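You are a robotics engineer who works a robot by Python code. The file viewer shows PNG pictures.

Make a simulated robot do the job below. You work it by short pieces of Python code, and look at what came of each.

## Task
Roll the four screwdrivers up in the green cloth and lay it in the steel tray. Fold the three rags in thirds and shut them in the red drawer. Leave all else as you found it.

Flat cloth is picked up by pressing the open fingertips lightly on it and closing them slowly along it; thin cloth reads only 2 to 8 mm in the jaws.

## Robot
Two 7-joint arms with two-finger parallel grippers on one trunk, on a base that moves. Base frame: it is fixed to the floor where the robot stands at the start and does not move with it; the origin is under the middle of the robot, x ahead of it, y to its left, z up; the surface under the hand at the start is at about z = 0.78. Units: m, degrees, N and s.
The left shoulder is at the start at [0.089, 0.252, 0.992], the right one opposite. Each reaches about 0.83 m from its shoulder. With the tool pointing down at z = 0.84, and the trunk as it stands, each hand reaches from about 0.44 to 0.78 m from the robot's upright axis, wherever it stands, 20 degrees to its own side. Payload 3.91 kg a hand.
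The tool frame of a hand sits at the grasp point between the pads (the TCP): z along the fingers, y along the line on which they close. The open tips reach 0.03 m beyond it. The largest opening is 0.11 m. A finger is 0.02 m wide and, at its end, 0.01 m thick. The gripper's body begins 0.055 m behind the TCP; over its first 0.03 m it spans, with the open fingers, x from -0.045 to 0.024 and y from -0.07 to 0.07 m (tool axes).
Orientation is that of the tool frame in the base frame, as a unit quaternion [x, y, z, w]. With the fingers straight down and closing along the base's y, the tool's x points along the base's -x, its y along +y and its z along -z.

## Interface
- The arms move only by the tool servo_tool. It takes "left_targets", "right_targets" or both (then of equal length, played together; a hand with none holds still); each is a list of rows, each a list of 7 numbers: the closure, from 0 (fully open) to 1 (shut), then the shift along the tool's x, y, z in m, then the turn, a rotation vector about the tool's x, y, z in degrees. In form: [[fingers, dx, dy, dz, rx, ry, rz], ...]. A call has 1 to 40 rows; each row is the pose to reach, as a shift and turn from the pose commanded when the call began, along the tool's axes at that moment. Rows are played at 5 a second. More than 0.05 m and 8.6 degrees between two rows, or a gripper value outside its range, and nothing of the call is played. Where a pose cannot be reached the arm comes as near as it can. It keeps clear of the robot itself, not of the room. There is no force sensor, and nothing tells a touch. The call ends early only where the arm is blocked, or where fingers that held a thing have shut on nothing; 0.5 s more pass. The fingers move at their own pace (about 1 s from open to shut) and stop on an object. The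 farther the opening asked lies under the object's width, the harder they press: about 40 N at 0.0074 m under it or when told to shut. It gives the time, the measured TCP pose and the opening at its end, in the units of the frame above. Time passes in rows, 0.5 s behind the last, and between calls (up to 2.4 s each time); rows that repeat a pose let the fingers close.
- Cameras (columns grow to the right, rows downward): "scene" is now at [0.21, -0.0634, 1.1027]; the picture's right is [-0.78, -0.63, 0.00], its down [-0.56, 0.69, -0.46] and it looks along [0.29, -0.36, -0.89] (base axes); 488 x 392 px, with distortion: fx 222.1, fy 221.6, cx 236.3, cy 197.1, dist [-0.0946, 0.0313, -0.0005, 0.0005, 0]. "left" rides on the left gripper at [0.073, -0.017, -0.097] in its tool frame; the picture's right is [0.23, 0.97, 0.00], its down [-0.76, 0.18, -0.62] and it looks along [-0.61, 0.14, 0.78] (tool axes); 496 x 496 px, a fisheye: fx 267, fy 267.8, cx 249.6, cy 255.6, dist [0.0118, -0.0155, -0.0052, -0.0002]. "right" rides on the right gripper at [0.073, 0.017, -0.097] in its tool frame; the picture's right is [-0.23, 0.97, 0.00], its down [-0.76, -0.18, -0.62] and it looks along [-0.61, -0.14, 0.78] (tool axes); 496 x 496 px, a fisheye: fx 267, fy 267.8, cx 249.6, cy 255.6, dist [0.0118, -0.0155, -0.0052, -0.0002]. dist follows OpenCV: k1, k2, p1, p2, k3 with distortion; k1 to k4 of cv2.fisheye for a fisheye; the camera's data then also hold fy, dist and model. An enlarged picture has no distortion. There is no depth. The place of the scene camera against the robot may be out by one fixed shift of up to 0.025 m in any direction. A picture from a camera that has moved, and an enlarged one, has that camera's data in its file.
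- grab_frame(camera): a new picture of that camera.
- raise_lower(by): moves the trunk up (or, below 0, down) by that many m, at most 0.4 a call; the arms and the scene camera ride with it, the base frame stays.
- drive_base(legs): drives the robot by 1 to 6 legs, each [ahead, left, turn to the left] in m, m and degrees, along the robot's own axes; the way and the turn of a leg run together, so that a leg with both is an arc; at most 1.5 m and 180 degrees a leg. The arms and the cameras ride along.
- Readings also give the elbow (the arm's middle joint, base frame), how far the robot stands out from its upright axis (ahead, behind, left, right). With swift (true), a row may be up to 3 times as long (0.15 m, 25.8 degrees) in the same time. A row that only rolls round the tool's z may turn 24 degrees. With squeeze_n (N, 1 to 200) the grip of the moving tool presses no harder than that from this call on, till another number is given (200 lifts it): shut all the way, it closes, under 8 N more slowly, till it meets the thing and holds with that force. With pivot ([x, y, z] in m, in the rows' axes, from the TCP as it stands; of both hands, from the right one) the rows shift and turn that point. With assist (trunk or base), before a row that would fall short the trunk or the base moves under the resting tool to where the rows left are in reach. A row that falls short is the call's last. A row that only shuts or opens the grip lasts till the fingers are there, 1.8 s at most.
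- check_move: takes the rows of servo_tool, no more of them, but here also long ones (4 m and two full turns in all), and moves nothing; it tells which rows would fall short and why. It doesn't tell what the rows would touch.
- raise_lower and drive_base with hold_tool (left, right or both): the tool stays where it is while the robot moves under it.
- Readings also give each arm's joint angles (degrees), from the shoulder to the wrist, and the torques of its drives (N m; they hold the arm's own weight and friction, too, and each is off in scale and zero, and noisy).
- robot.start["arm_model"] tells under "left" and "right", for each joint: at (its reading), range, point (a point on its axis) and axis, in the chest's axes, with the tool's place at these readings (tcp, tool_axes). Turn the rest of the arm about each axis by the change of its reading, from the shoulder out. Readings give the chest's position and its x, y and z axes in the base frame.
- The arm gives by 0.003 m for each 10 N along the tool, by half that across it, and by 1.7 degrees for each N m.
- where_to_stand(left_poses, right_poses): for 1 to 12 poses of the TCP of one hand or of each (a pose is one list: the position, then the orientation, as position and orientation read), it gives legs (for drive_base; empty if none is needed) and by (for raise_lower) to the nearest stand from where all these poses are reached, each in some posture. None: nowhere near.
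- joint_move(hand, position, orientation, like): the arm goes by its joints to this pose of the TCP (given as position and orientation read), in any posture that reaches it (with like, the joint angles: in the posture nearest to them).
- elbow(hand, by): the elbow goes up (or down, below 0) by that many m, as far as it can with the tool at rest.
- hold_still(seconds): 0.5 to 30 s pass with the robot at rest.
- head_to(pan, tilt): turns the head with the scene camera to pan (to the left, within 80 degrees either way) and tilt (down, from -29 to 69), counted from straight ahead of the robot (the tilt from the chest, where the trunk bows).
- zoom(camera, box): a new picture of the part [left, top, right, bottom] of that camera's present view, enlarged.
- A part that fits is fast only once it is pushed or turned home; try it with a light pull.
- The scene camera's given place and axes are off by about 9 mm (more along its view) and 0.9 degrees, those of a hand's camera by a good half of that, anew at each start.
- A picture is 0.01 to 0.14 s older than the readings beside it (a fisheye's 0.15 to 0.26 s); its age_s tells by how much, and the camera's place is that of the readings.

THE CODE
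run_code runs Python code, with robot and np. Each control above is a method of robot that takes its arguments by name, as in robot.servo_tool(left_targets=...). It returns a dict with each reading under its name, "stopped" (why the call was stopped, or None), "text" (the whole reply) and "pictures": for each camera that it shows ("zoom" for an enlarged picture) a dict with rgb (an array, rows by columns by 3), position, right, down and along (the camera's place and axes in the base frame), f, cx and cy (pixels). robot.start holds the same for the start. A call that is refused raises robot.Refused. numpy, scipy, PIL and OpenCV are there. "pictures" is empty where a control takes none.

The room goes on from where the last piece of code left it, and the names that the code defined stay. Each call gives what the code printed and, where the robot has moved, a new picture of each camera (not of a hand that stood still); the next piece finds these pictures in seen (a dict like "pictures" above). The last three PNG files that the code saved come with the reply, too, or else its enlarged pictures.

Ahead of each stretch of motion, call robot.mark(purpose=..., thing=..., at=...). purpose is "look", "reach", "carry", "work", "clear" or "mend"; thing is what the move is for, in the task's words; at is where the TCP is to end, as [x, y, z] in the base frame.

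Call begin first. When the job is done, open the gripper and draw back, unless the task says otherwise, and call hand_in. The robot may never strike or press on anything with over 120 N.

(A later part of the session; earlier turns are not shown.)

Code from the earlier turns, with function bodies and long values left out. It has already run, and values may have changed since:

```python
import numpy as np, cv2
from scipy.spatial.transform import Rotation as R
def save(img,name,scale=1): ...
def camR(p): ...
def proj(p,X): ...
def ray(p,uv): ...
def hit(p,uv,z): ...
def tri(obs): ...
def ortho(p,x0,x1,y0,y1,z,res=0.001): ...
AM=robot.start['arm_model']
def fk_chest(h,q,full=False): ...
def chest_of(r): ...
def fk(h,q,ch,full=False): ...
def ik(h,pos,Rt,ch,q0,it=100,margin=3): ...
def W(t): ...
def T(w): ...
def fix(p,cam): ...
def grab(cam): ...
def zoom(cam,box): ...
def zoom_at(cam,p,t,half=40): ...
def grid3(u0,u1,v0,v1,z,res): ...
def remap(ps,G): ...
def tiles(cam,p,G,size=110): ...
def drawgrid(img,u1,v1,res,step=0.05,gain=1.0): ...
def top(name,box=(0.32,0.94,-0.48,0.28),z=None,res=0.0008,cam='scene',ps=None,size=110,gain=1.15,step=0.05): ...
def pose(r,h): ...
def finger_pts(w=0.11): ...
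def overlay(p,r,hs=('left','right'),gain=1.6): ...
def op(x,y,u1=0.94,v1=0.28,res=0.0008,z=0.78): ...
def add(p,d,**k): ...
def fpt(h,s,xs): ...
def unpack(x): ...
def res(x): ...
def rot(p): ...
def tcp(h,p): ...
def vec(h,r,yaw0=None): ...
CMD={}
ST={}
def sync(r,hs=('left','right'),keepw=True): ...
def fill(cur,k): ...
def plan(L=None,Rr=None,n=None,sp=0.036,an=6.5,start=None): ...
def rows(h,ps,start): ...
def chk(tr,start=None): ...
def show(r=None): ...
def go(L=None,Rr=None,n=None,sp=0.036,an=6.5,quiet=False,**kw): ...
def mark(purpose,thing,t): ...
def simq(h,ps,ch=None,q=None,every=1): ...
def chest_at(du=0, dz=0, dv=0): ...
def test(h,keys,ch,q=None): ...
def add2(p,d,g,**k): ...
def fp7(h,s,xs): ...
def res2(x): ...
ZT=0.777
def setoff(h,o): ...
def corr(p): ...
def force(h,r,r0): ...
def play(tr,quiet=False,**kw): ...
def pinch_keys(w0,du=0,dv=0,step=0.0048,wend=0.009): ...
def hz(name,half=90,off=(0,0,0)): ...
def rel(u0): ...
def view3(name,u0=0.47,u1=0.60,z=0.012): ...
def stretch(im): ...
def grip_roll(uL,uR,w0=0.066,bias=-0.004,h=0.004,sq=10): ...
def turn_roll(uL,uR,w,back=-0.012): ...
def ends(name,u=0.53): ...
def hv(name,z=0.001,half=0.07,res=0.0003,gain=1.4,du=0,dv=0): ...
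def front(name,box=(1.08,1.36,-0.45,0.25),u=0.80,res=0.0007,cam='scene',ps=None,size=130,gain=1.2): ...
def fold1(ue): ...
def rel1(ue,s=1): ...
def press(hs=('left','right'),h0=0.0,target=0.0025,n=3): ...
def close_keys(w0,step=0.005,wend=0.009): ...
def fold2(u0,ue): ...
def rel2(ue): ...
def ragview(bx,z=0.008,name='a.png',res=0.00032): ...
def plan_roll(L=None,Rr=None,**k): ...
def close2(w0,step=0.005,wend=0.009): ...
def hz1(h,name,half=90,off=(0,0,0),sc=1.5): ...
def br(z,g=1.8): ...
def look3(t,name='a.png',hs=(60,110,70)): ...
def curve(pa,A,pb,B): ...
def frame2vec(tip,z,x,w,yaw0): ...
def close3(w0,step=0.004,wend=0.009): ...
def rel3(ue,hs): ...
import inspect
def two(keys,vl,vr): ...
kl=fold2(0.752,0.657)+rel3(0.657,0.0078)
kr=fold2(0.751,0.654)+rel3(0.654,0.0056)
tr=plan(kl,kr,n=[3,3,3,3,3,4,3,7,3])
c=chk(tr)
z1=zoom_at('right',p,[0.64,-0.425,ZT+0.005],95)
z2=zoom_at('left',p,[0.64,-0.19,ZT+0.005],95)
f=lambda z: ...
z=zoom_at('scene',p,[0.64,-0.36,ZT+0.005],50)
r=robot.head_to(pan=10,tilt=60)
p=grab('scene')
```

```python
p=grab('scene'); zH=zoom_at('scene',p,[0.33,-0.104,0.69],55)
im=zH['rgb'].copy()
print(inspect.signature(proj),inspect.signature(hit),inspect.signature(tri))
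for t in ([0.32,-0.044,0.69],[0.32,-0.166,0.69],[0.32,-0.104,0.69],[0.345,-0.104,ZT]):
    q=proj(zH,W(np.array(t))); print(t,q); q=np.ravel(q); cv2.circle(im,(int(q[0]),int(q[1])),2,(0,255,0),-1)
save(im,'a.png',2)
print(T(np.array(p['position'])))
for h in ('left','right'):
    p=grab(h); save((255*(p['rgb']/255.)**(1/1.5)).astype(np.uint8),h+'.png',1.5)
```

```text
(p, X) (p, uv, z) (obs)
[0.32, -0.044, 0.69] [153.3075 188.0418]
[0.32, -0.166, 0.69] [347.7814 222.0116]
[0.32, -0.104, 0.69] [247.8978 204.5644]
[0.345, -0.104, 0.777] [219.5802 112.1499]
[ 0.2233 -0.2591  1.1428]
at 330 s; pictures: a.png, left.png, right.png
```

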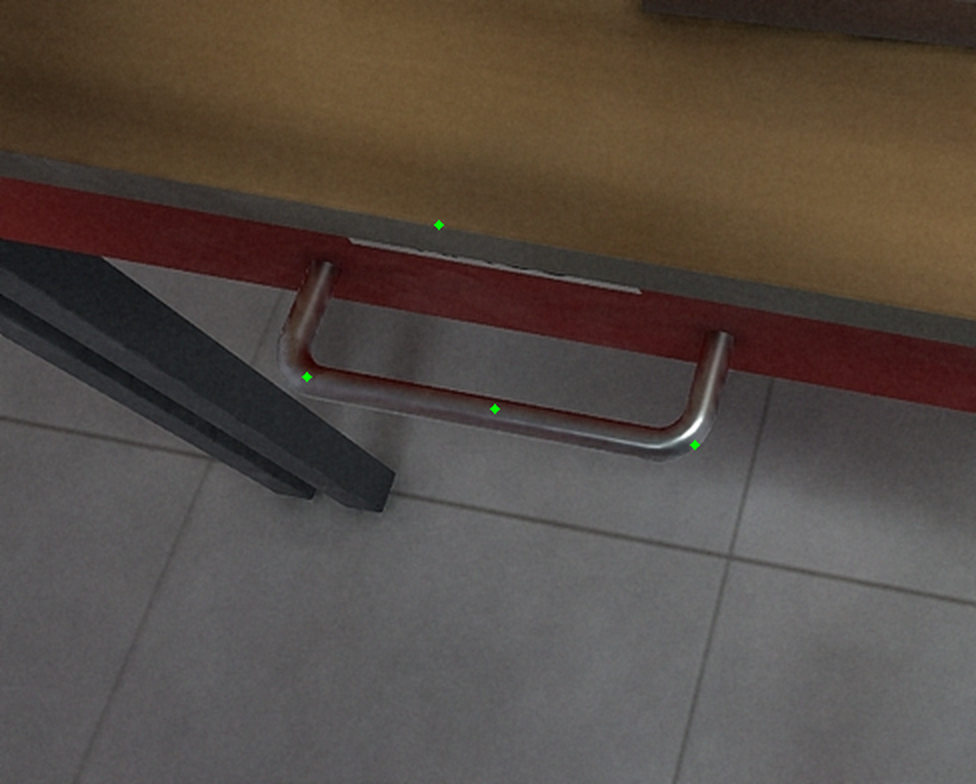

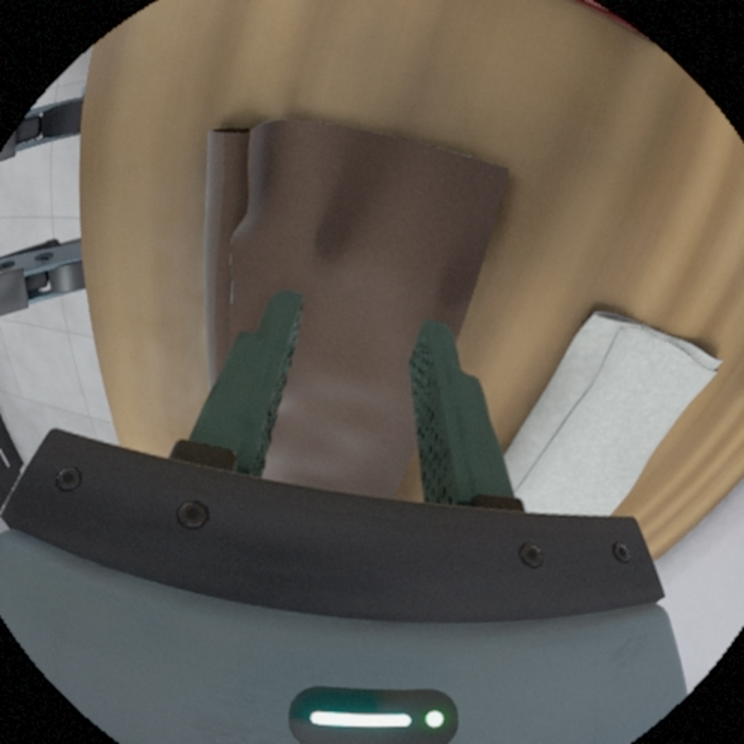

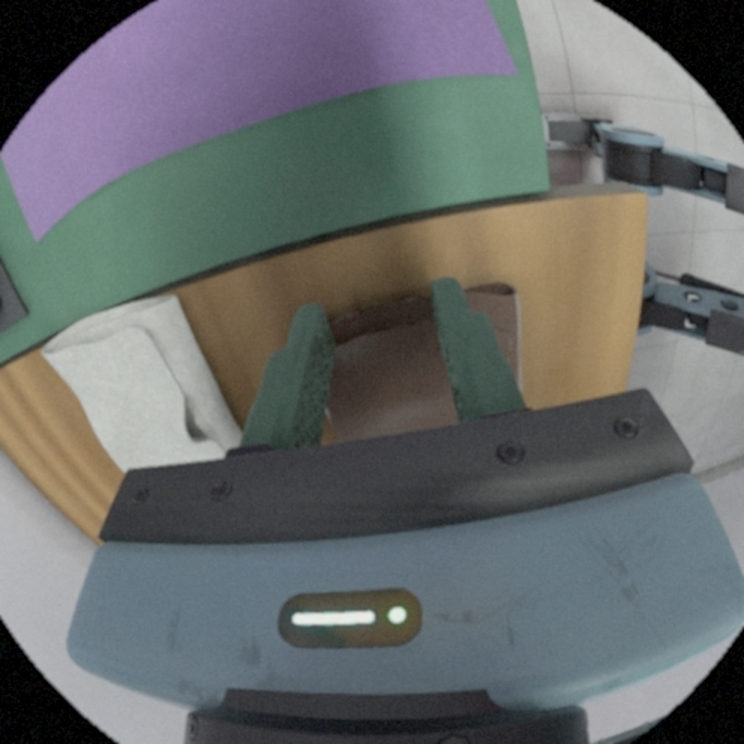

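```python
chN=chest_of(ST['r']); b=ST['r']['robot x, y, heading']; bN=T([b[0],b[1],0])[:2]
def chest2(bu,bv,tz):
    # tz: trunk over start (now 0.05)
    du=np.interp(tz,[-0.1,0,0.05,0.15,0.26],[0.022,0.009,0,-0.019,-0.045]); dz=0.955*(tz-0.05); dp=np.interp(tz,[-0.1,0,0.05,0.15,0.26],[7.5,2.8,0,-6.8,-16])
    c,Rc=chN
    return c+W([bu-bN[0]+du,bv-bN[1],dz]), R.from_rotvec(W([0,1,0])*np.radians(dp)).as_matrix()@Rc
def run(h,keys,ch,q=None,cur=None,verbose=False):
    cur=CMD[h].copy() if cur is None else cur; q=np.array(ST['r'][h+'_joint angles']) if q is None else q; out=[]
    rg=np.array(AM[h]['range'])
    for k in keys:
        nx=fill(cur,k); o=simq(h,[cur+(nx-cur)*s for s in np.linspace(0.2,1,5)],ch,q); q,e=o[-1]; cur=nx
        m=np.minimum(q-rg[:,0],rg[:,1]-q); x=fk(h,q,ch,True)[2]
        out.append((max(a[1] for a in o),m.min(),q.copy(),T(x[3]),T(x[5])))
        if verbose: print('  ',h,np.round(nx[:6],2),np.round(q).astype(int),'err %.3f'%out[-1][0],'elbow',T(x[3]).round(2),'wrist',T(x[5]).round(2))
    return out
def pickplace(h,up,vp,vd):
    return [dict(u=up,v=vp,h=0.05,lean=0),dict(h=0.0),dict(h=0.11,u=up+0.02,lean=-15),dict(u=0.33,v=vd,h=0.11,lean=-15),dict(u=0.32,h=-0.05,lean=-25),dict(u=0.27,h=-0.135,lean=0),dict(u=0.25),dict(h=0.05)]
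rags={'white':(0.635,-0.205,-0.412),'brown':(0.465,-0.16,-0.375),'red':(0.505,0.19,-0.02)}
for bu in (0.0,-0.05,-0.1):
  for bv in (-0.26,-0.18,-0.10,-0.02):
    for tz in (0.0,0.1):
        ch=chest2(bu,bv,tz); s=''
        for nm,(up,vl,vr) in rags.items():
            o=run('left',pickplace('left',up,vl,0.0),ch)[1:],run('right',pickplace('right',up,vr,-0.21),ch)[1:]
            s+=' | %s L e%.3f m%3d R e%.3f m%3d'%(nm,max(a[0] for a in o[0]),min(a[1] for a in o[0]),max(a[0] for a in o[1]),min(a[1] for a in o[1]))
        print(bu,bv,tz,s)
```

```text
0.0 -0.26 0.0  | white L e0.117 m  3 R e0.000 m 12 | brown L e0.117 m  3 R e0.000 m 12 | red L e0.117 m  3 R e0.057 m  3
0.0 -0.26 0.1  | white L e0.066 m  3 R e0.000 m 13 | brown L e0.066 m  3 R e0.000 m 14 | red L e0.066 m  3 R e0.064 m  3
0.0 -0.18 0.0  | white L e0.082 m  3 R e0.000 m  3 | brown L e0.082 m  3 R e0.000 m  3 | red L e0.082 m  3 R e0.000 m  3
0.0 -0.18 0.1  | white L e0.056 m  3 R e0.000 m  6 | brown L e0.056 m  3 R e0.000 m  6 | red L e0.056 m  3 R e0.001 m  3
0.0 -0.1 0.0  | white L e0.045 m  3 R e0.047 m  3 | brown L e0.045 m  3 R e0.047 m  3 | red L e0.045 m  3 R e0.047 m  3
0.0 -0.1 0.1  | white L e0.026 m  3 R e0.028 m  3 | brown L e0.026 m  3 R e0.028 m  3 | red L e0.026 m  3 R e0.028 m  3
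0.0 -0.02 0.0  | white L e0.054 m  3 R e0.084 m  3 | brown L e0.000 m  3 R e0.084 m  3 | red L e0.000 m  3 R e0.084 m  3
0.0 -0.02 0.1  | white L e0.065 m  3 R e0.058 m  3 | brown L e0.000 m  7 R e0.058 m  3 | red L e0.000 m  7 R e0.058 m  3
-0.05 -0.26 0.0  | white L e0.060 m  3 R e0.000 m 18 | brown L e0.060 m  3 R e0.000 m 18 | red L e0.060 m  3 R e0.068 m  3
-0.05 -0.26 0.1  | white L e0.031 m  3 R e0.000 m 18 | brown L e0.031 m  3 R e0.000 m 19 | red L e0.031 m  3 R e0.075 m  3
-0.05 -0.18 0.0  | white L e0.049 m  3 R e0.000 m  8 | brown L e0.049 m  3 R e0.000 m  8 | red L e0.049 m  3 R e0.010 m  3
-0.05 -0.18 0.1  | white L e0.026 m  3 R e0.000 m 13 | brown L e0.023 m  3 R e0.000 m 13 | red L e0.023 m  3 R e0.020 m  3
-0.05 -0.1 0.0  | white L e0.040 m  3 R e0.021 m  3 | brown L e0.018 m  3 R e0.021 m  3 | red L e0.018 m  3 R e0.021 m  3
-0.05 -0.1 0.1  | white L e0.053 m  3 R e0.000 m  3 | brown L e0.000 m  3 R e0.000 m  3 | red L e0.000 m  3 R e0.000 m  3
-0.05 -0.02 0.0  | white L e0.079 m  3 R e0.051 m  3 | brown L e0.000 m  9 R e0.051 m  3 | red L e0.000 m  9 R e0.051 m  3
-0.05 -0.02 0.1  | white L e0.091 m  3 R e0.025 m  3 | brown L e0.000 m  8 R e0.025 m  3 | red L e0.000 m 14 R e0.025 m  3
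-0.1 -0.26 0.0  | white L e0.319 m  3 R e0.270 m  3 | brown L e0.022 m  3 R e0.000 m 20 | red L e0.022 m  3 R e0.083 m  3
-0.1 -0.26 0.1  | white L e0.042 m  4 R e0.241 m  3 | brown L e0.000 m  4 R e0.000 m 22 | red L e0.000 m  4 R e0.092 m  3
-0.1 -0.18 0.0  | white L e0.312 m  3 R e0.001 m 13 | brown L e0.014 m  3 R e0.000 m 15 | red L e0.014 m  3 R e0.030 m  3
-0.1 -0.18 0.1  | white L e0.273 m  3 R e0.237 m  3 | brown L e0.000 m  6 R e0.000 m 21 | red L e0.000 m  6 R e0.040 m  3
-0.1 -0.1 0.0  | white L e0.070 m  3 R e0.288 m  3 | brown L e0.000 m  6 R e0.000 m  5 | red L e0.000 m  6 R e0.000 m  5
-0.1 -0.1 0.1  | white L e0.084 m  3 R e0.020 m 11 | brown L e0.000 m 12 R e0.000 m 11 | red L e0.000 m 12 R e0.000 m  4
-0.1 -0.02 0.0  | white L e0.105 m  3 R e0.016 m  3 | brown L e0.000 m  4 R e0.016 m  3 | red L e0.000 m 16 R e0.016 m  3
-0.1 -0.02 0.1  | white L e0.119 m  3 R e0.029 m  5 | brown L e0.006 m  3 R e0.000 m  5 | red L e0.000 m 21 R e0.000 m  5
at 330 s; pictures: none, as the robot has not moved
```

```python
def bar(ub,lean,d=0.016,zb=0.69):
    a=np.radians(-lean); return dict(u=ub+d*np.sin(a),h=zb-ZT-d*np.cos(a),lean=lean)
for bu in (-0.12,-0.16,-0.2):
  for bv in (-0.26,-0.22):
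    for tz in (0.1,0.15):
        ch=chest2(bu,bv,tz); print(bu,bv,tz)
        keys=[dict(u=0.33,v=-0.2,h=0.08,lean=-10),dict(u=0.27,v=-0.104,h=0.0,lean=-42),bar(0.32,-42),bar(0.21,-30),bar(0.10,-15),dict(u=0.10,h=0.0),dict(u=0.3,h=0.06,lean=0)]
        o=run('left',keys,ch); print('   ',[(round(a[0],3),int(a[1])) for a in o], np.round(o[4][2]).astype(int), o[4][3].round(2), o[4][4].round(2))
print()
for bu in (0.0,-0.02,-0.04):
  for bv in (-0.26,-0.22,-0.18):
    ch=chest2(bu,bv,0.1)
    print(bu,bv,[[(round(a[0],3),int(a[2][3])) for a in run(h,[dict(u=0.615,v=v,h=0.03,lean=0),dict(u=0.637,h=-0.003),dict(h=0.11,lean=-15)],ch)] for h,v in (('left',-0.205),('right',-0.412))])
```

```text
-0.12 -0.26 0.1
    [(np.float64(0.0), 27), (np.float64(0.028), 3), (np.float64(0.009), 3), (np.float64(0.0), 3), (np.float64(0.031), 3), (np.float64(0.086), 3), (np.float64(0.064), 6)] [ 112   11 -144  141   33  -79   57] [0.28 0.04 1.02] [ 0.07 -0.13  0.87]
-0.12 -0.26 0.15
    [(np.float64(0.0), 30), (np.float64(0.0), 4), (np.float64(0.0), 19), (np.float64(0.0), 14), (np.float64(0.0), 5), (np.float64(0.062), 3), (np.float64(0.042), 5)] [  88   33 -131  139   18  -86   34] [0.19 0.15 0.98] [ 0.05 -0.1   0.89]
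-0.12 -0.22 0.1
    [(np.float64(0.0), 29), (np.float64(0.01), 3), (np.float64(0.0), 5), (np.float64(0.0), 7), (np.float64(0.013), 3), (np.float64(0.064), 3), (np.float64(0.046), 6)] [ 118   -2 -144  141   38  -76   68] [0.29 0.   1.05] [ 0.06 -0.12  0.88]
-0.12 -0.22 0.15
    [(np.float64(0.0), 33), (np.float64(0.0), 7), (np.float64(0.0), 16), (np.float64(0.0), 16), (np.float64(0.0), 8), (np.float64(0.042), 3), (np.float64(0.026), 5)] [  90   22 -130  136   24  -88   40] [0.22 0.14 0.98] [ 0.05 -0.1   0.89]
-0.16 -0.26 0.1
    [(np.float64(0.0), 30), (np.float64(0.001), 3), (np.float64(0.0), 24), (np.float64(0.0), 9), (np.float64(0.014), 3), (np.float64(0.066), 3), (np.float64(0.04), 7)] [ 118   17 -144  141   33  -72   52] [0.24 0.07 1.05] [ 0.06 -0.11  0.88]
-0.16 -0.26 0.15
    [(np.float64(0.0), 35), (np.float64(0.0), 9), (np.float64(0.0), 23), (np.float64(0.0), 18), (np.float64(0.0), 8), (np.float64(0.042), 3), (np.float64(0.019), 7)] [  91   36 -127  135   23  -81   28] [0.16 0.16 1.  ] [ 0.05 -0.1   0.89]
-0.16 -0.22 0.1
    [(np.float64(0.0), 30), (np.float64(0.0), 6), (np.float64(0.0), 23), (np.float64(0.0), 13), (np.float64(0.0), 3), (np.float64(0.047), 3), (np.float64(0.024), 8)] [ 100   26 -123  141   33  -89   35] [0.2  0.15 0.96] [ 0.05 -0.1   0.89]
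-0.16 -0.22 0.15
    [(np.float64(0.0), 35), (np.float64(0.0), 12), (np.float64(0.0), 21), (np.float64(0.0), 20), (np.float64(0.0), 11), (np.float64(0.025), 3), (np.float64(0.004), 7)] [  93   26 -127  132   28  -83   33] [0.18 0.15 1.  ] [ 0.05 -0.1   0.89]
-0.2 -0.26 0.1
    [(np.float64(0.0), 31), (np.float64(0.0), 9), (np.float64(0.0), 29), (np.float64(0.0), 15), (np.float64(0.0), 4), (np.float64(0.043), 3), (np.float64(0.014), 9)] [ 101   39 -120  140   33  -82   23] [0.13 0.18 0.98] [ 0.05 -0.1   0.89]
-0.2 -0.26 0.15
    [(np.float64(0.0), 36), (np.float64(0.0), 15), (np.float64(0.0), 27), (np.float64(0.0), 23), (np.float64(0.0), 12), (np.float64(0.02), 3), (np.float64(0.0), 9)] [  94   37 -123  131   28  -76   22] [0.12 0.17 1.01] [ 0.05 -0.1   0.89]
-0.2 -0.22 0.1
    [(np.float64(0.0), 31), (np.float64(0.0), 12), (np.float64(0.0), 26), (np.float64(0.0), 18), (np.float64(0.0), 7), (np.float64(0.027), 3), (np.float64(0.0), 10)] [ 102   29 -120  136   37  -84   28] [0.16 0.17 0.98] [ 0.05 -0.1   0.89]
-0.2 -0.22 0.15
    [(np.float64(0.0), 36), (np.float64(0.0), 18), (np.float64(0.0), 24), (np.float64(0.0), 23), (np.float64(0.0), 15), (np.float64(0.005), 3), (np.float64(0.0), 36)] [  95   28 -124  128   32  -78   27] [0.15 0.16 1.01] [ 0.05 -0.1   0.89]

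0.0 -0.26 [[(np.float64(0.0), 62), (np.float64(0.0), 51), (np.float64(0.0), 75)], [(np.float64(0.0), 72), (np.float64(0.0), 62), (np.float64(0.0), 84)]]
0.0 -0.22 [[(np.float64(0.0), 56), (np.float64(0.0), 43), (np.float64(0.0), 69)], [(np.float64(0.0), 74), (np.float64(0.0), 65), (np.float64(0.0), 86)]]
0.0 -0.18 [[(np.float64(0.0), 47), (np.float64(0.0), 30), (np.float64(0.0), 62)], [(np.float64(0.0), 75), (np.float64(0.0), 66), (np.float64(0.0), 87)]]
-0.02 -0.26 [[(np.float64(0.0), 54), (np.float64(0.0), 40), (np.float64(0.0), 68)], [(np.float64(0.0), 65), (np.float64(0.0), 54), (np.float64(0.0), 78)]]
-0.02 -0.22 [[(np.float64(0.0), 46), (np.float64(0.0), 28), (np.float64(0.0), 62)], [(np.float64(0.0), 67), (np.float64(0.0), 56), (np.float64(0.0), 80)]]
-0.02 -0.18 [[(np.float64(0.0), 35), (np.float64(0.033), 15), (np.float64(0.0), 55)], [(np.float64(0.0), 68), (np.float64(0.0), 58), (np.float64(0.0), 81)]]
-0.04 -0.26 [[(np.float64(0.0), 43), (np.float64(0.0), 20), (np.float64(0.0), 61)], [(np.float64(0.0), 56), (np.float64(0.0), 43), (np.float64(0.0), 71)]]
-0.04 -0.22 [[(np.float64(0.0), 33), (np.float64(0.009), 15), (np.float64(0.0), 54)], [(np.float64(0.0), 59), (np.float64(0.0), 46), (np.float64(0.0), 73)]]
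-0.04 -0.18 [[(np.float64(0.002), 10), (np.float64(0.025), 6), (np.float64(0.017), 46)], [(np.float64(0.0), 60), (np.float64(0.0), 48), (np.float64(0.0), 74)]]
at 330 s; pictures: none, as the robot has not moved
```

```python
for bu in (-0.10,-0.13,-0.16,-0.2):
  for bv in (-0.14,-0.10):
    for tz in (0.1,0.15):
        ch=chest2(bu,bv,tz); print(bu,bv,tz,end=' ')
        keys=[dict(u=0.33,v=-0.104,h=0.08,lean=-10),dict(u=0.27,v=-0.104,h=0.0,lean=-42),bar(0.32,-42),bar(0.21,-30),bar(0.10,-15),dict(u=0.11,h=-0.045),dict(u=0.2,h=0.01,lean=0),dict(u=0.3,h=0.06,lean=0)]
        o=run('left',keys,ch); print([(float(round(a[0],3)),int(a[1])) for a in o], np.round(o[4][2]).astype(int), o[4][3].round(2), o[4][4].round(2))
        s=''
        for nm,(up,vl,vr) in rags.items():
            if nm=='white': continue
            o=run('left',pickplace('left',up,vl,0.0),ch)[1:],run('right',pickplace('right',up,vr,-0.21),ch)[1:]
            s+=' | %s L e%.3f m%3d R e%.3f m%3d'%(nm,max(a[0] for a in o[0]),min(a[1] for a in o[0]),max(a[0] for a in o[1]),min(a[1] for a in o[1]))
        print('      ',s)
```

```text
-0.1 -0.14 0.1 [(0.0, 26), (0.0, 8), (0.0, 18), (0.0, 15), (0.0, 8), (0.002, 3), (0.0, 13), (0.0, 28)] [  96    3 -124  135   39  -97   51] [0.27 0.1  0.94] [ 0.05 -0.1   0.89]
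        | brown L e0.000 m  8 R e0.000 m 15 | red L e0.000 m  8 R e0.018 m  3
-0.1 -0.14 0.15 [(0.0, 29), (0.0, 14), (0.0, 16), (0.0, 17), (0.0, 16), (0.0, 8), (0.0, 17), (0.0, 31)] [  89    5 -127  128   33  -92   47] [0.25 0.12 0.96] [ 0.05 -0.1   0.89]
        | brown L e0.000 m 12 R e0.000 m 19 | red L e0.000 m 12 R e0.028 m  3
-0.1 -0.1 0.1 [(0.0, 29), (0.0, 14), (0.0, 18), (0.0, 20), (0.0, 15), (0.0, 9), (0.0, 19), (0.0, 26)] [  99   -5 -123  129   45  -94   53] [0.28 0.1  0.95] [ 0.05 -0.1   0.89]
        | brown L e0.000 m 12 R e0.000 m 11 | red L e0.000 m 12 R e0.000 m  4
-0.1 -0.1 0.15 [(0.0, 33), (0.0, 16), (0.0, 15), (0.0, 17), (0.0, 19), (0.0, 14), (0.0, 23), (0.0, 32)] [  91   -3 -127  122   39  -89   49] [0.26 0.11 0.98] [ 0.05 -0.1   0.89]
        | brown L e0.000 m 15 R e0.000 m 15 | red L e0.000 m 15 R e0.009 m  3
-0.13 -0.14 0.1 [(0.0, 29), (0.0, 11), (0.0, 21), (0.0, 18), (0.0, 10), (0.0, 4), (0.0, 17), (0.0, 26)] [  98    7 -121  133   40  -94   45] [0.25 0.12 0.95] [ 0.05 -0.1   0.89]
        | brown L e0.000 m 14 R e0.000 m 21 | red L e0.000 m 14 R e0.034 m  3
-0.13 -0.14 0.15 [(0.0, 34), (0.0, 17), (0.0, 19), (0.0, 20), (0.0, 18), (0.0, 10), (0.0, 22), (0.0, 33)] [  90    8 -125  126   34  -88   42] [0.23 0.13 0.98] [ 0.05 -0.1   0.89]
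        | brown L e0.000 m 18 R e0.000 m 24 | red L e0.000 m 18 R e0.044 m  3
-0.13 -0.1 0.1 [(0.0, 29), (0.0, 17), (0.0, 20), (0.0, 23), (0.0, 16), (0.0, 10), (0.0, 23), (0.0, 26)] [ 100   -1 -120  127   45  -92   47] [0.25 0.12 0.96] [ 0.05 -0.1   0.89]
        | brown L e0.000 m 14 R e0.000 m 17 | red L e0.000 m 17 R e0.015 m  3
-0.13 -0.1 0.15 [(0.0, 34), (0.0, 20), (0.0, 18), (0.0, 20), (0.0, 22), (0.0, 16), (0.0, 27), (0.0, 32)] [  92    0 -124  120   39  -87   44] [0.23 0.13 0.98] [ 0.05 -0.1   0.89]
        | brown L e0.000 m  9 R e0.000 m 20 | red L e0.000 m 21 R e0.026 m  3
-0.16 -0.14 0.1 [(0.0, 30), (0.0, 15), (0.0, 23), (0.0, 21), (0.0, 13), (0.0, 7), (0.0, 22), (0.0, 27)] [ 100   10 -119  131   42  -91   40] [0.22 0.14 0.96] [ 0.05 -0.1   0.89]
        | brown L e0.000 m 16 R e0.000 m 26 | red L e0.000 m 20 R e0.050 m  3
-0.16 -0.14 0.15 [(0.0, 35), (0.0, 21), (0.0, 21), (0.0, 22), (0.0, 20), (0.0, 13), (0.0, 27), (0.0, 33)] [  92   11 -123  124   36  -85   37] [0.2  0.15 0.99] [ 0.05 -0.1   0.89]
        | brown L e0.000 m 10 R e0.000 m 30 | red L e0.000 m 23 R e0.112 m  3
-0.16 -0.1 0.1 [(0.0, 30), (0.0, 21), (0.0, 22), (0.0, 25), (0.0, 18), (0.0, 13), (0.0, 28), (0.0, 27)] [ 101    2 -119  125   46  -89   42] [0.23 0.14 0.97] [ 0.05 -0.1   0.89]
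        | brown L e0.000 m  5 R e0.000 m 22 | red L e0.000 m 23 R e0.033 m  3
-0.16 -0.1 0.15 [(0.001, 29), (0.0, 21), (0.0, 26), (0.0, 27), (0.0, 26), (0.0, 19), (0.0, 29), (0.0, 27)] [  88    6 -118  118   37  -88   34] [0.19 0.16 0.97] [ 0.05 -0.1   0.89]
        | brown L e0.010 m  3 R e0.000 m 26 | red L e0.206 m  3 R e0.101 m  3
-0.2 -0.14 0.1 [(0.001, 30), (0.0, 21), (0.0, 27), (0.0, 26), (0.0, 16), (0.0, 11), (0.0, 29), (0.0, 27)] [ 100   14 -115  127   43  -87   32] [0.18 0.16 0.97] [ 0.05 -0.1   0.89]
        | brown L e0.026 m  6 R e0.000 m 31 | red L e0.183 m  3 R e0.142 m  6
-0.2 -0.14 0.15 [(0.01, 32), (0.0, 27), (0.0, 29), (0.0, 30), (0.0, 24), (0.0, 17), (0.0, 32), (0.0, 29)] [  89   16 -115  120   36  -84   27] [0.15 0.17 0.98] [ 0.05 -0.1   0.89]
        | brown L e0.023 m  8 R e0.000 m 35 | red L e0.170 m  3 R e0.149 m  6
-0.2 -0.1 0.1 [(0.016, 28), (0.0, 24), (0.0, 28), (0.0, 30), (0.0, 22), (0.0, 17), (0.0, 28), (0.0, 25)] [ 100    7 -114  121   46  -88   33] [0.19 0.16 0.96] [ 0.05 -0.1   0.89]
        | brown L e0.023 m  3 R e0.000 m 31 | red L e0.173 m  3 R e0.105 m  6
-0.2 -0.1 0.15 [(0.025, 31), (0.0, 27), (0.0, 28), (0.0, 29), (0.0, 29), (0.0, 23), (0.0, 31), (0.0, 29)] [  91    8 -116  114   40  -84   29] [0.16 0.17 0.98] [ 0.05 -0.1   0.89]
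        | brown L e0.035 m  3 R e0.000 m 34 | red L e0.160 m  3 R e0.162 m  3
at 330 s; pictures: none, as the robot has not moved
```

```python
mark('reach','red drawer',[0.285,-0.104,-0.05])
r=robot.raise_lower(by=0.05); ST['r']=r; print(r['stopped']); sync(r)
r=robot.drive_base(legs=[[-0.095,0.168,0.3]]); ST['r']=r; print(r['stopped']); sync(r); show(r)
L=[dict(u=0.315,v=-0.075,h=0.05,lean=-14,yaw=-90,side=0),dict(u=0.28,v=-0.10,h=-0.01,lean=-34),dict(u=0.285,v=-0.104,h=-0.05,lean=-42,w=0.04)]
Rr=[dict(u=0.40,v=-0.30,h=0.08,yaw=90,lean=0,side=0),dict(u=0.425,v=-0.355,h=0.065),dict(u=0.435,v=-0.372,h=0.055,w=0.046)]
tr=plan(L,Rr,n=[3,3,3]); c=chk(tr); print(c); assert 'every row' in c
r=play(tr)
p=grab('left'); save((255*(p['rgb']/255.)**(1/1.5)).astype(np.uint8),'left.png',2)
p=grab('scene'); save(p['rgb'],'s.png',2)
```

```text
None
None
L at [ 0.3875 -0.0318  0.0855] [-90.   -0.2   0.1] w 0.0406 err mm [0. 0. 0.] [0. 0. 0.] q [ 104   20  -69  101   76 -107  -14] tq [18.7 -0.1  7.2  2.5 -0.  -0.1]
R at [ 0.3865 -0.2446  0.0845] [90.2  0.  -0.2] w 0.0399 err mm [0. 0. 0.] [0. 0. 0.] q [ 102   34  -67  109   79 -106  -20] tq [18.4  0.6  8.2  1.   0.1  0. ]
t 333.9 base [-0.095 -0.092] -22.6 chest [-0.041 -0.093  1.097] stopped: None
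every row is in reach
10 rows
L at [ 0.2847 -0.1025 -0.0504] [-89.9 -42.   -0. ] w 0.0406 err mm [-0.3  1.5 -0.4] [ 0.1 -0.  -0. ] q [ 101    5 -114  122   24 -104   32] tq [12.4 -1.9  5.4  3.6 -0.7 -0.4]
R at [ 0.4342 -0.3705  0.0552] [90.   0.1 -0.1] w 0.0459 err mm [-0.8  1.5  0.2] [-0.   0.1 -0.1] q [104  49 -73 100  80 -96 -41] tq [18.6  1.4  8.5  1.  -0.  -0.1]
t 336.2 base [-0.096 -0.092] -22.6 chest [-0.041 -0.092  1.097] stopped: None
at 336 s; pictures: scene, right, left, left.png, s.png
```

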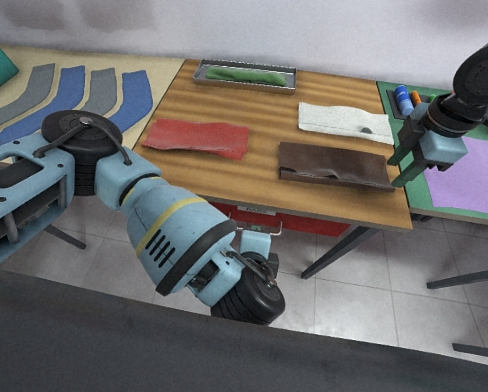

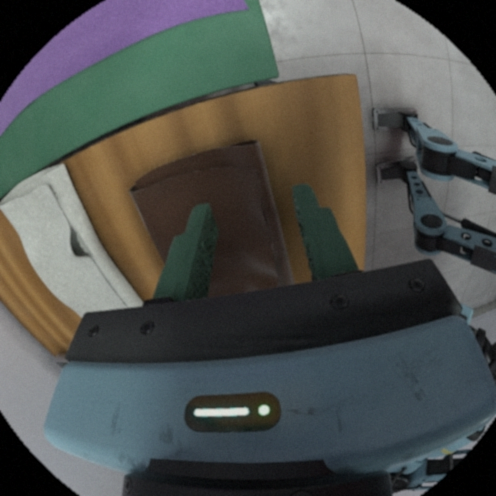

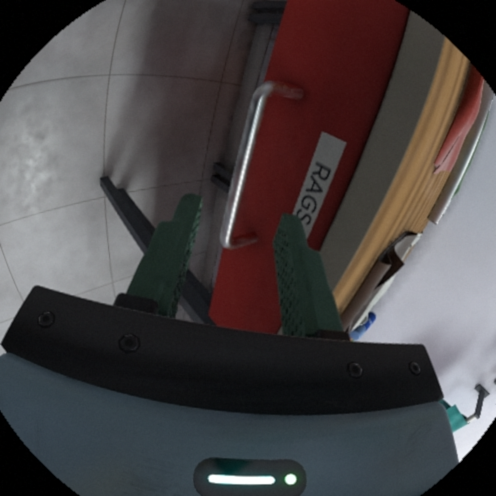

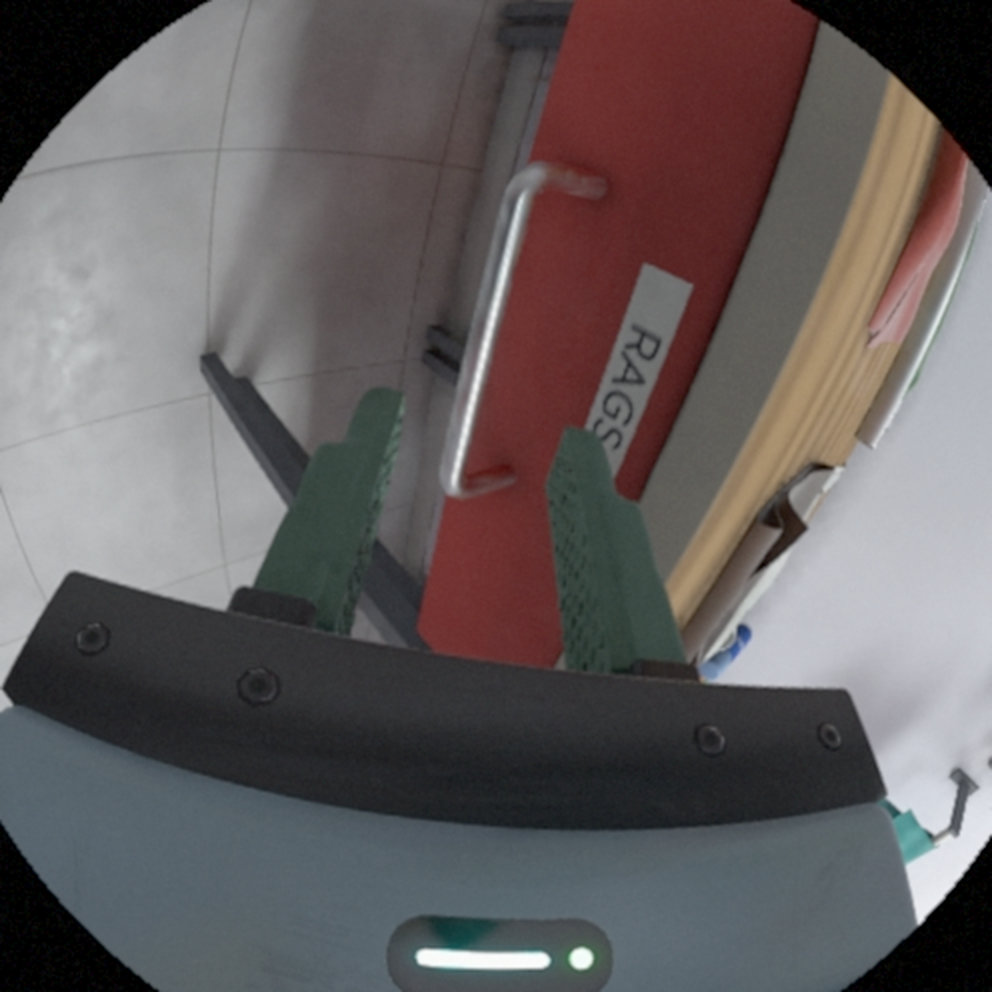

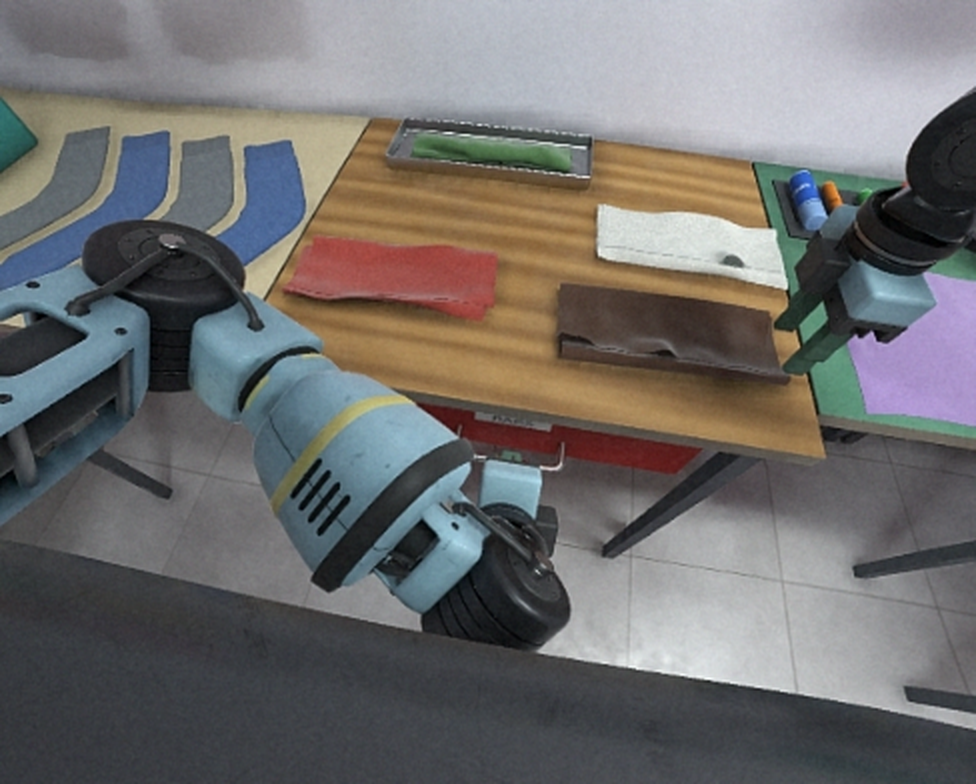

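```python
pl=grab('left')
def uz(p,uv):
    o=T(np.array(p['position'])); X=hit(p,np.array(uv,float),0.5); X=T(np.ravel(X)); d=X-o; return o,d
def cross2(a,b):
    (o1,d1),(o2,d2)=a,b
    t=np.linalg.solve(np.array([[d1[0],-d2[0]],[d1[2],-d2[2]]]),(o2-o1)[[0,2]]); return o1+t[0]*d1,o2+t[1]*d2
for nm,a,b in [('bar left',(510/2,225/2),(350/2,389/2)),('bar mid',(481/2,350/2),(495/2,414/2)),('bar right',(457/2,460/2),(640/2,440/2)),('post L',(602/2,187/2),(322/2,266/2)),('post R',(510/2,477/2),(720/2,337/2)),('front bottom',(535/2,140/2),(500/2,325/2))]:
    print(nm,[np.round(x,4) for x in cross2(uz(pl,a),uz(zH,b))])
# top of the drawer front / underside of the bench, on the plane u=const
for uv in [(775/2,180/2),(700/2,370/2)]:
    o,d=uz(pl,uv)
    for uu in (0.345,0.36): print(uv,uu,np.round(o+d*(uu-o[0])/d[0],4))
pr=grab('right'); save((255*(pr['rgb']/255.)**(1/1.3)).astype(np.uint8),'right.png',2)
top('a.png',box=(0.32,0.74,-0.48,0.26),z=ZT+0.004);
```

```text
bar left [array([ 0.3197, -0.054 ,  0.684 ]), array([ 0.3197, -0.0558,  0.684 ])]
bar mid [array([ 0.3197, -0.0984,  0.6848]), array([ 0.3197, -0.1025,  0.6848])]
bar right [array([ 0.3193, -0.1437,  0.6859]), array([ 0.3193, -0.1484,  0.6859])]
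post L [array([ 0.3548, -0.0342,  0.6883]), array([ 0.3548, -0.0345,  0.6883])]
post R [array([ 0.3541, -0.1619,  0.6864]), array([ 0.3541, -0.1644,  0.6864])]
front bottom [array([ 0.3562, -0.0226,  0.6497]), array([ 0.3562, -0.0825,  0.6497])]
(387.5, 90.0) 0.345 [ 0.345  -0.0139  0.7508]
(387.5, 90.0) 0.36 [ 0.36   -0.012   0.7452]
(350.0, 185.0) 0.345 [ 0.345  -0.0759  0.7503]
(350.0, 185.0) 0.36 [ 0.36   -0.0801  0.7446]
at 336 s; pictures: right.png, a.png
```

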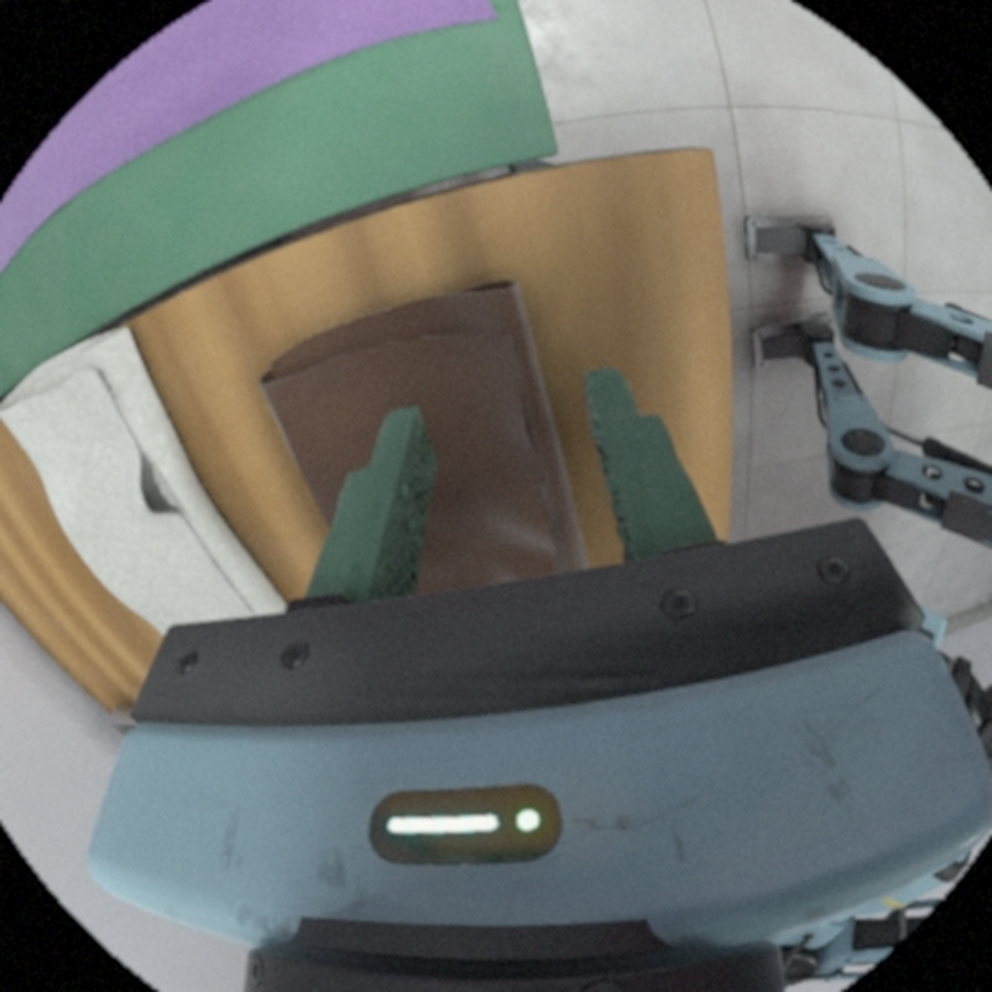

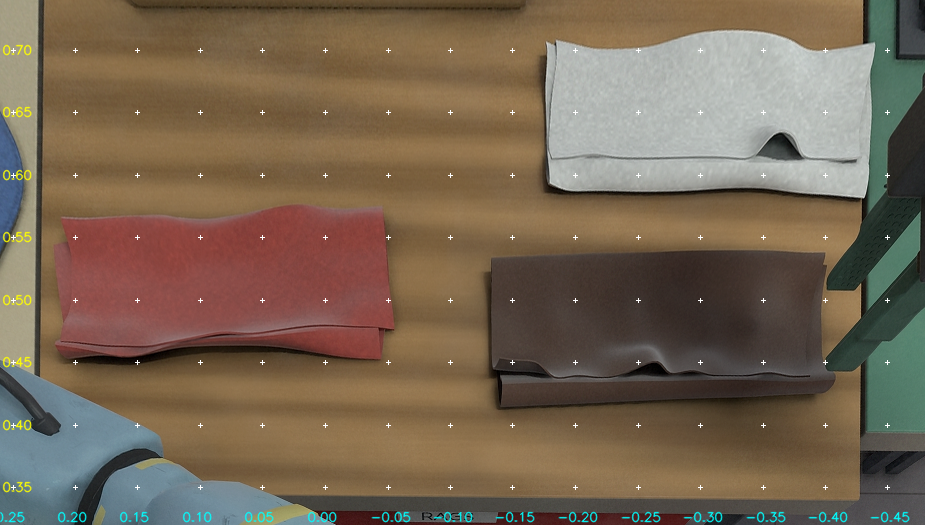

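```python
ZB=0.685
def bar(ub,lean,d=0.015): 
    a=np.radians(-lean); return dict(u=ub+d*np.sin(a),h=ZB-ZT-d*np.cos(a),lean=lean)
mark('reach','red drawer',[0.33,-0.099,-0.103])
r0=go([dict(bar(0.3196,-42,-0.012),v=-0.099,w=0.032),dict(bar(0.3196,-42),w=0.028)],None,n=[2,3],quiet=True)
r1=go([dict(w=0)],None,n=[1],squeeze_n=40); print('F',force('left',r1,r0).round(1))
hz1('left','b.png',half=90)
assert r1['left_width']>0.005
mark('work','red drawer',[0.18,-0.099,-0.105])
r=go([bar(0.305,-41.5),bar(0.24,-34),bar(0.17,-25)],None,n=[3,4,5]); print('F',force('left',r,r1).round(1))
p=grab('scene'); save(p['rgb'],'s.png',2)
```

```text
1 rows
L at [ 0.3302 -0.0978 -0.1022] [-89.7 -42.3  -0.3] w 0.0096 err mm [0.6 1.2 1. ] [ 0.3 -0.3 -0.3] q [ 100    6 -118  111   20  -92   30] tq [11.7 -1.8  5.   4.4 -0.2  0. ]
R at [ 0.4348 -0.3713  0.0552] [90.   0.1  0.1] w 0.0459 err mm [-0.2  0.7  0.2] [-0.   0.1  0.1] q [104  49 -73 100  80 -96 -41] tq [18.2  1.2  8.5  0.8  0.  -0.1]
t 338.2 base [-0.095 -0.092] -22.6 chest [-0.041 -0.092  1.097] stopped: None
F [2.6 0.4 2.4]
12 rows
L at [ 0.1828 -0.096  -0.1038] [-89.5 -26.3  -0.3] w 0.0096 err mm [6.4 3.  1.8] [ 0.5 -1.3 -0.3] q [  91    4 -115  125   30 -104   37] tq [ 4.2 -5.8  2.6  7.7  1.3  2.1]
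R at [ 0.4349 -0.371   0.055 ] [90.   0.1  0.1] w 0.0459 err mm [-0.1  1.   0. ] [-0.   0.1  0.1] q [104  49 -72 100  80 -96 -41] tq [18.2  1.5  8.5  0.8  0.  -0.1]
t 341.0 base [-0.096 -0.092] -22.6 chest [-0.041 -0.092  1.097] stopped: None
F [13.5  4.   4.1]
at 341 s; pictures: scene, left, b.png, s.png
```

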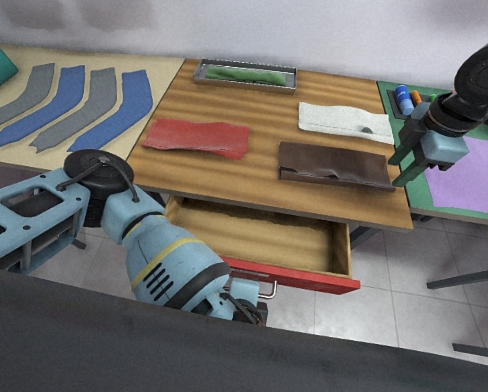

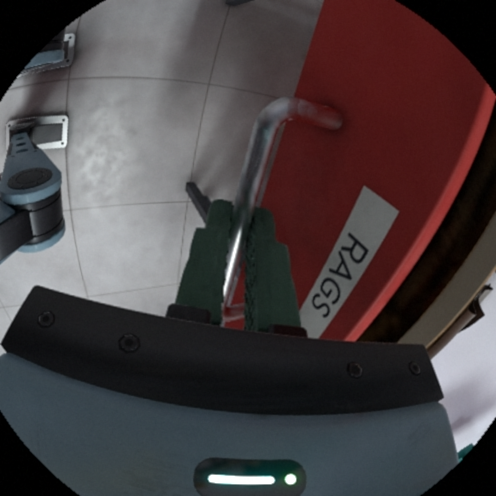

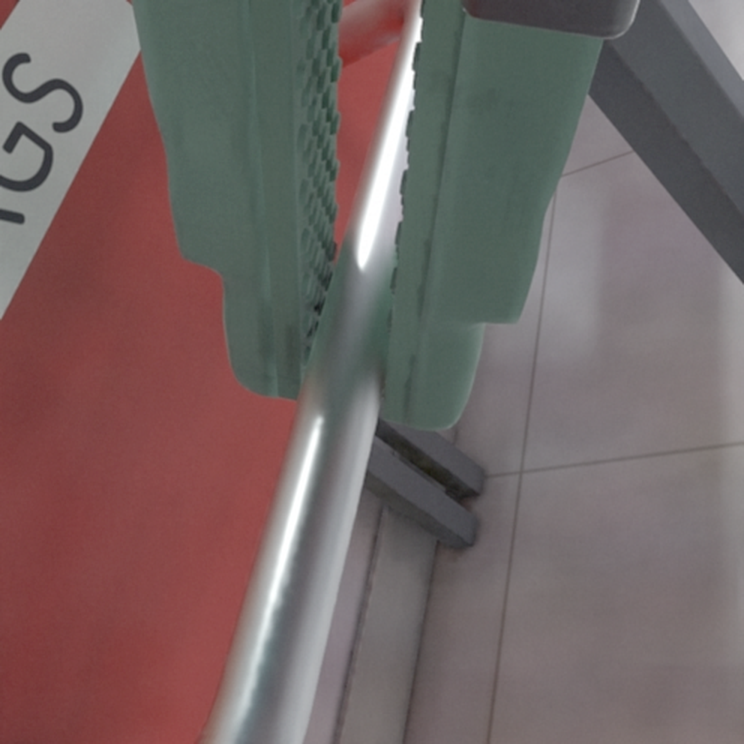

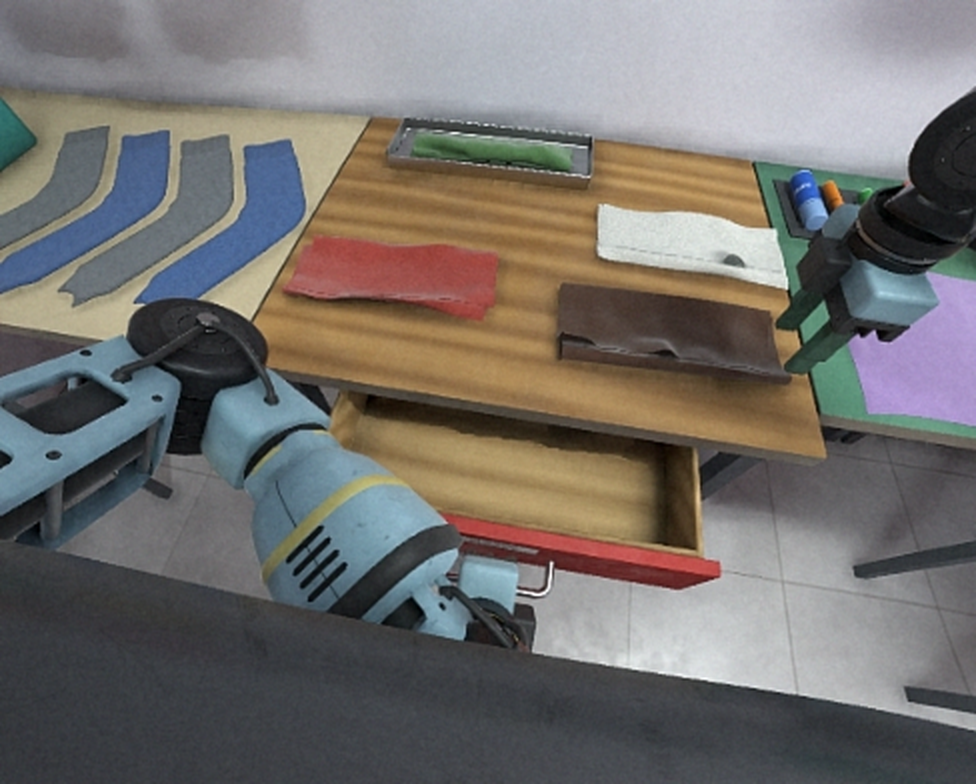

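```python
p=grab('scene'); zD=zoom_at('scene',p,[0.29,-0.25,0.70],55); save((255*(zD['rgb']/255.)**(1/1.4)).astype(np.uint8),'a.png',2)
top('b.png',box=(0.12,0.42,-0.40,0.20),z=0.745,res=0.0006);
pr=grab('right'); save((255*(pr['rgb']/255.)**(1/1.3)).astype(np.uint8),'right.png',2)
print(T(np.array(p['position'])))
```

```text
[ 0.1155 -0.0906  1.1918]
at 341 s; pictures: a.png, b.png, right.png
```

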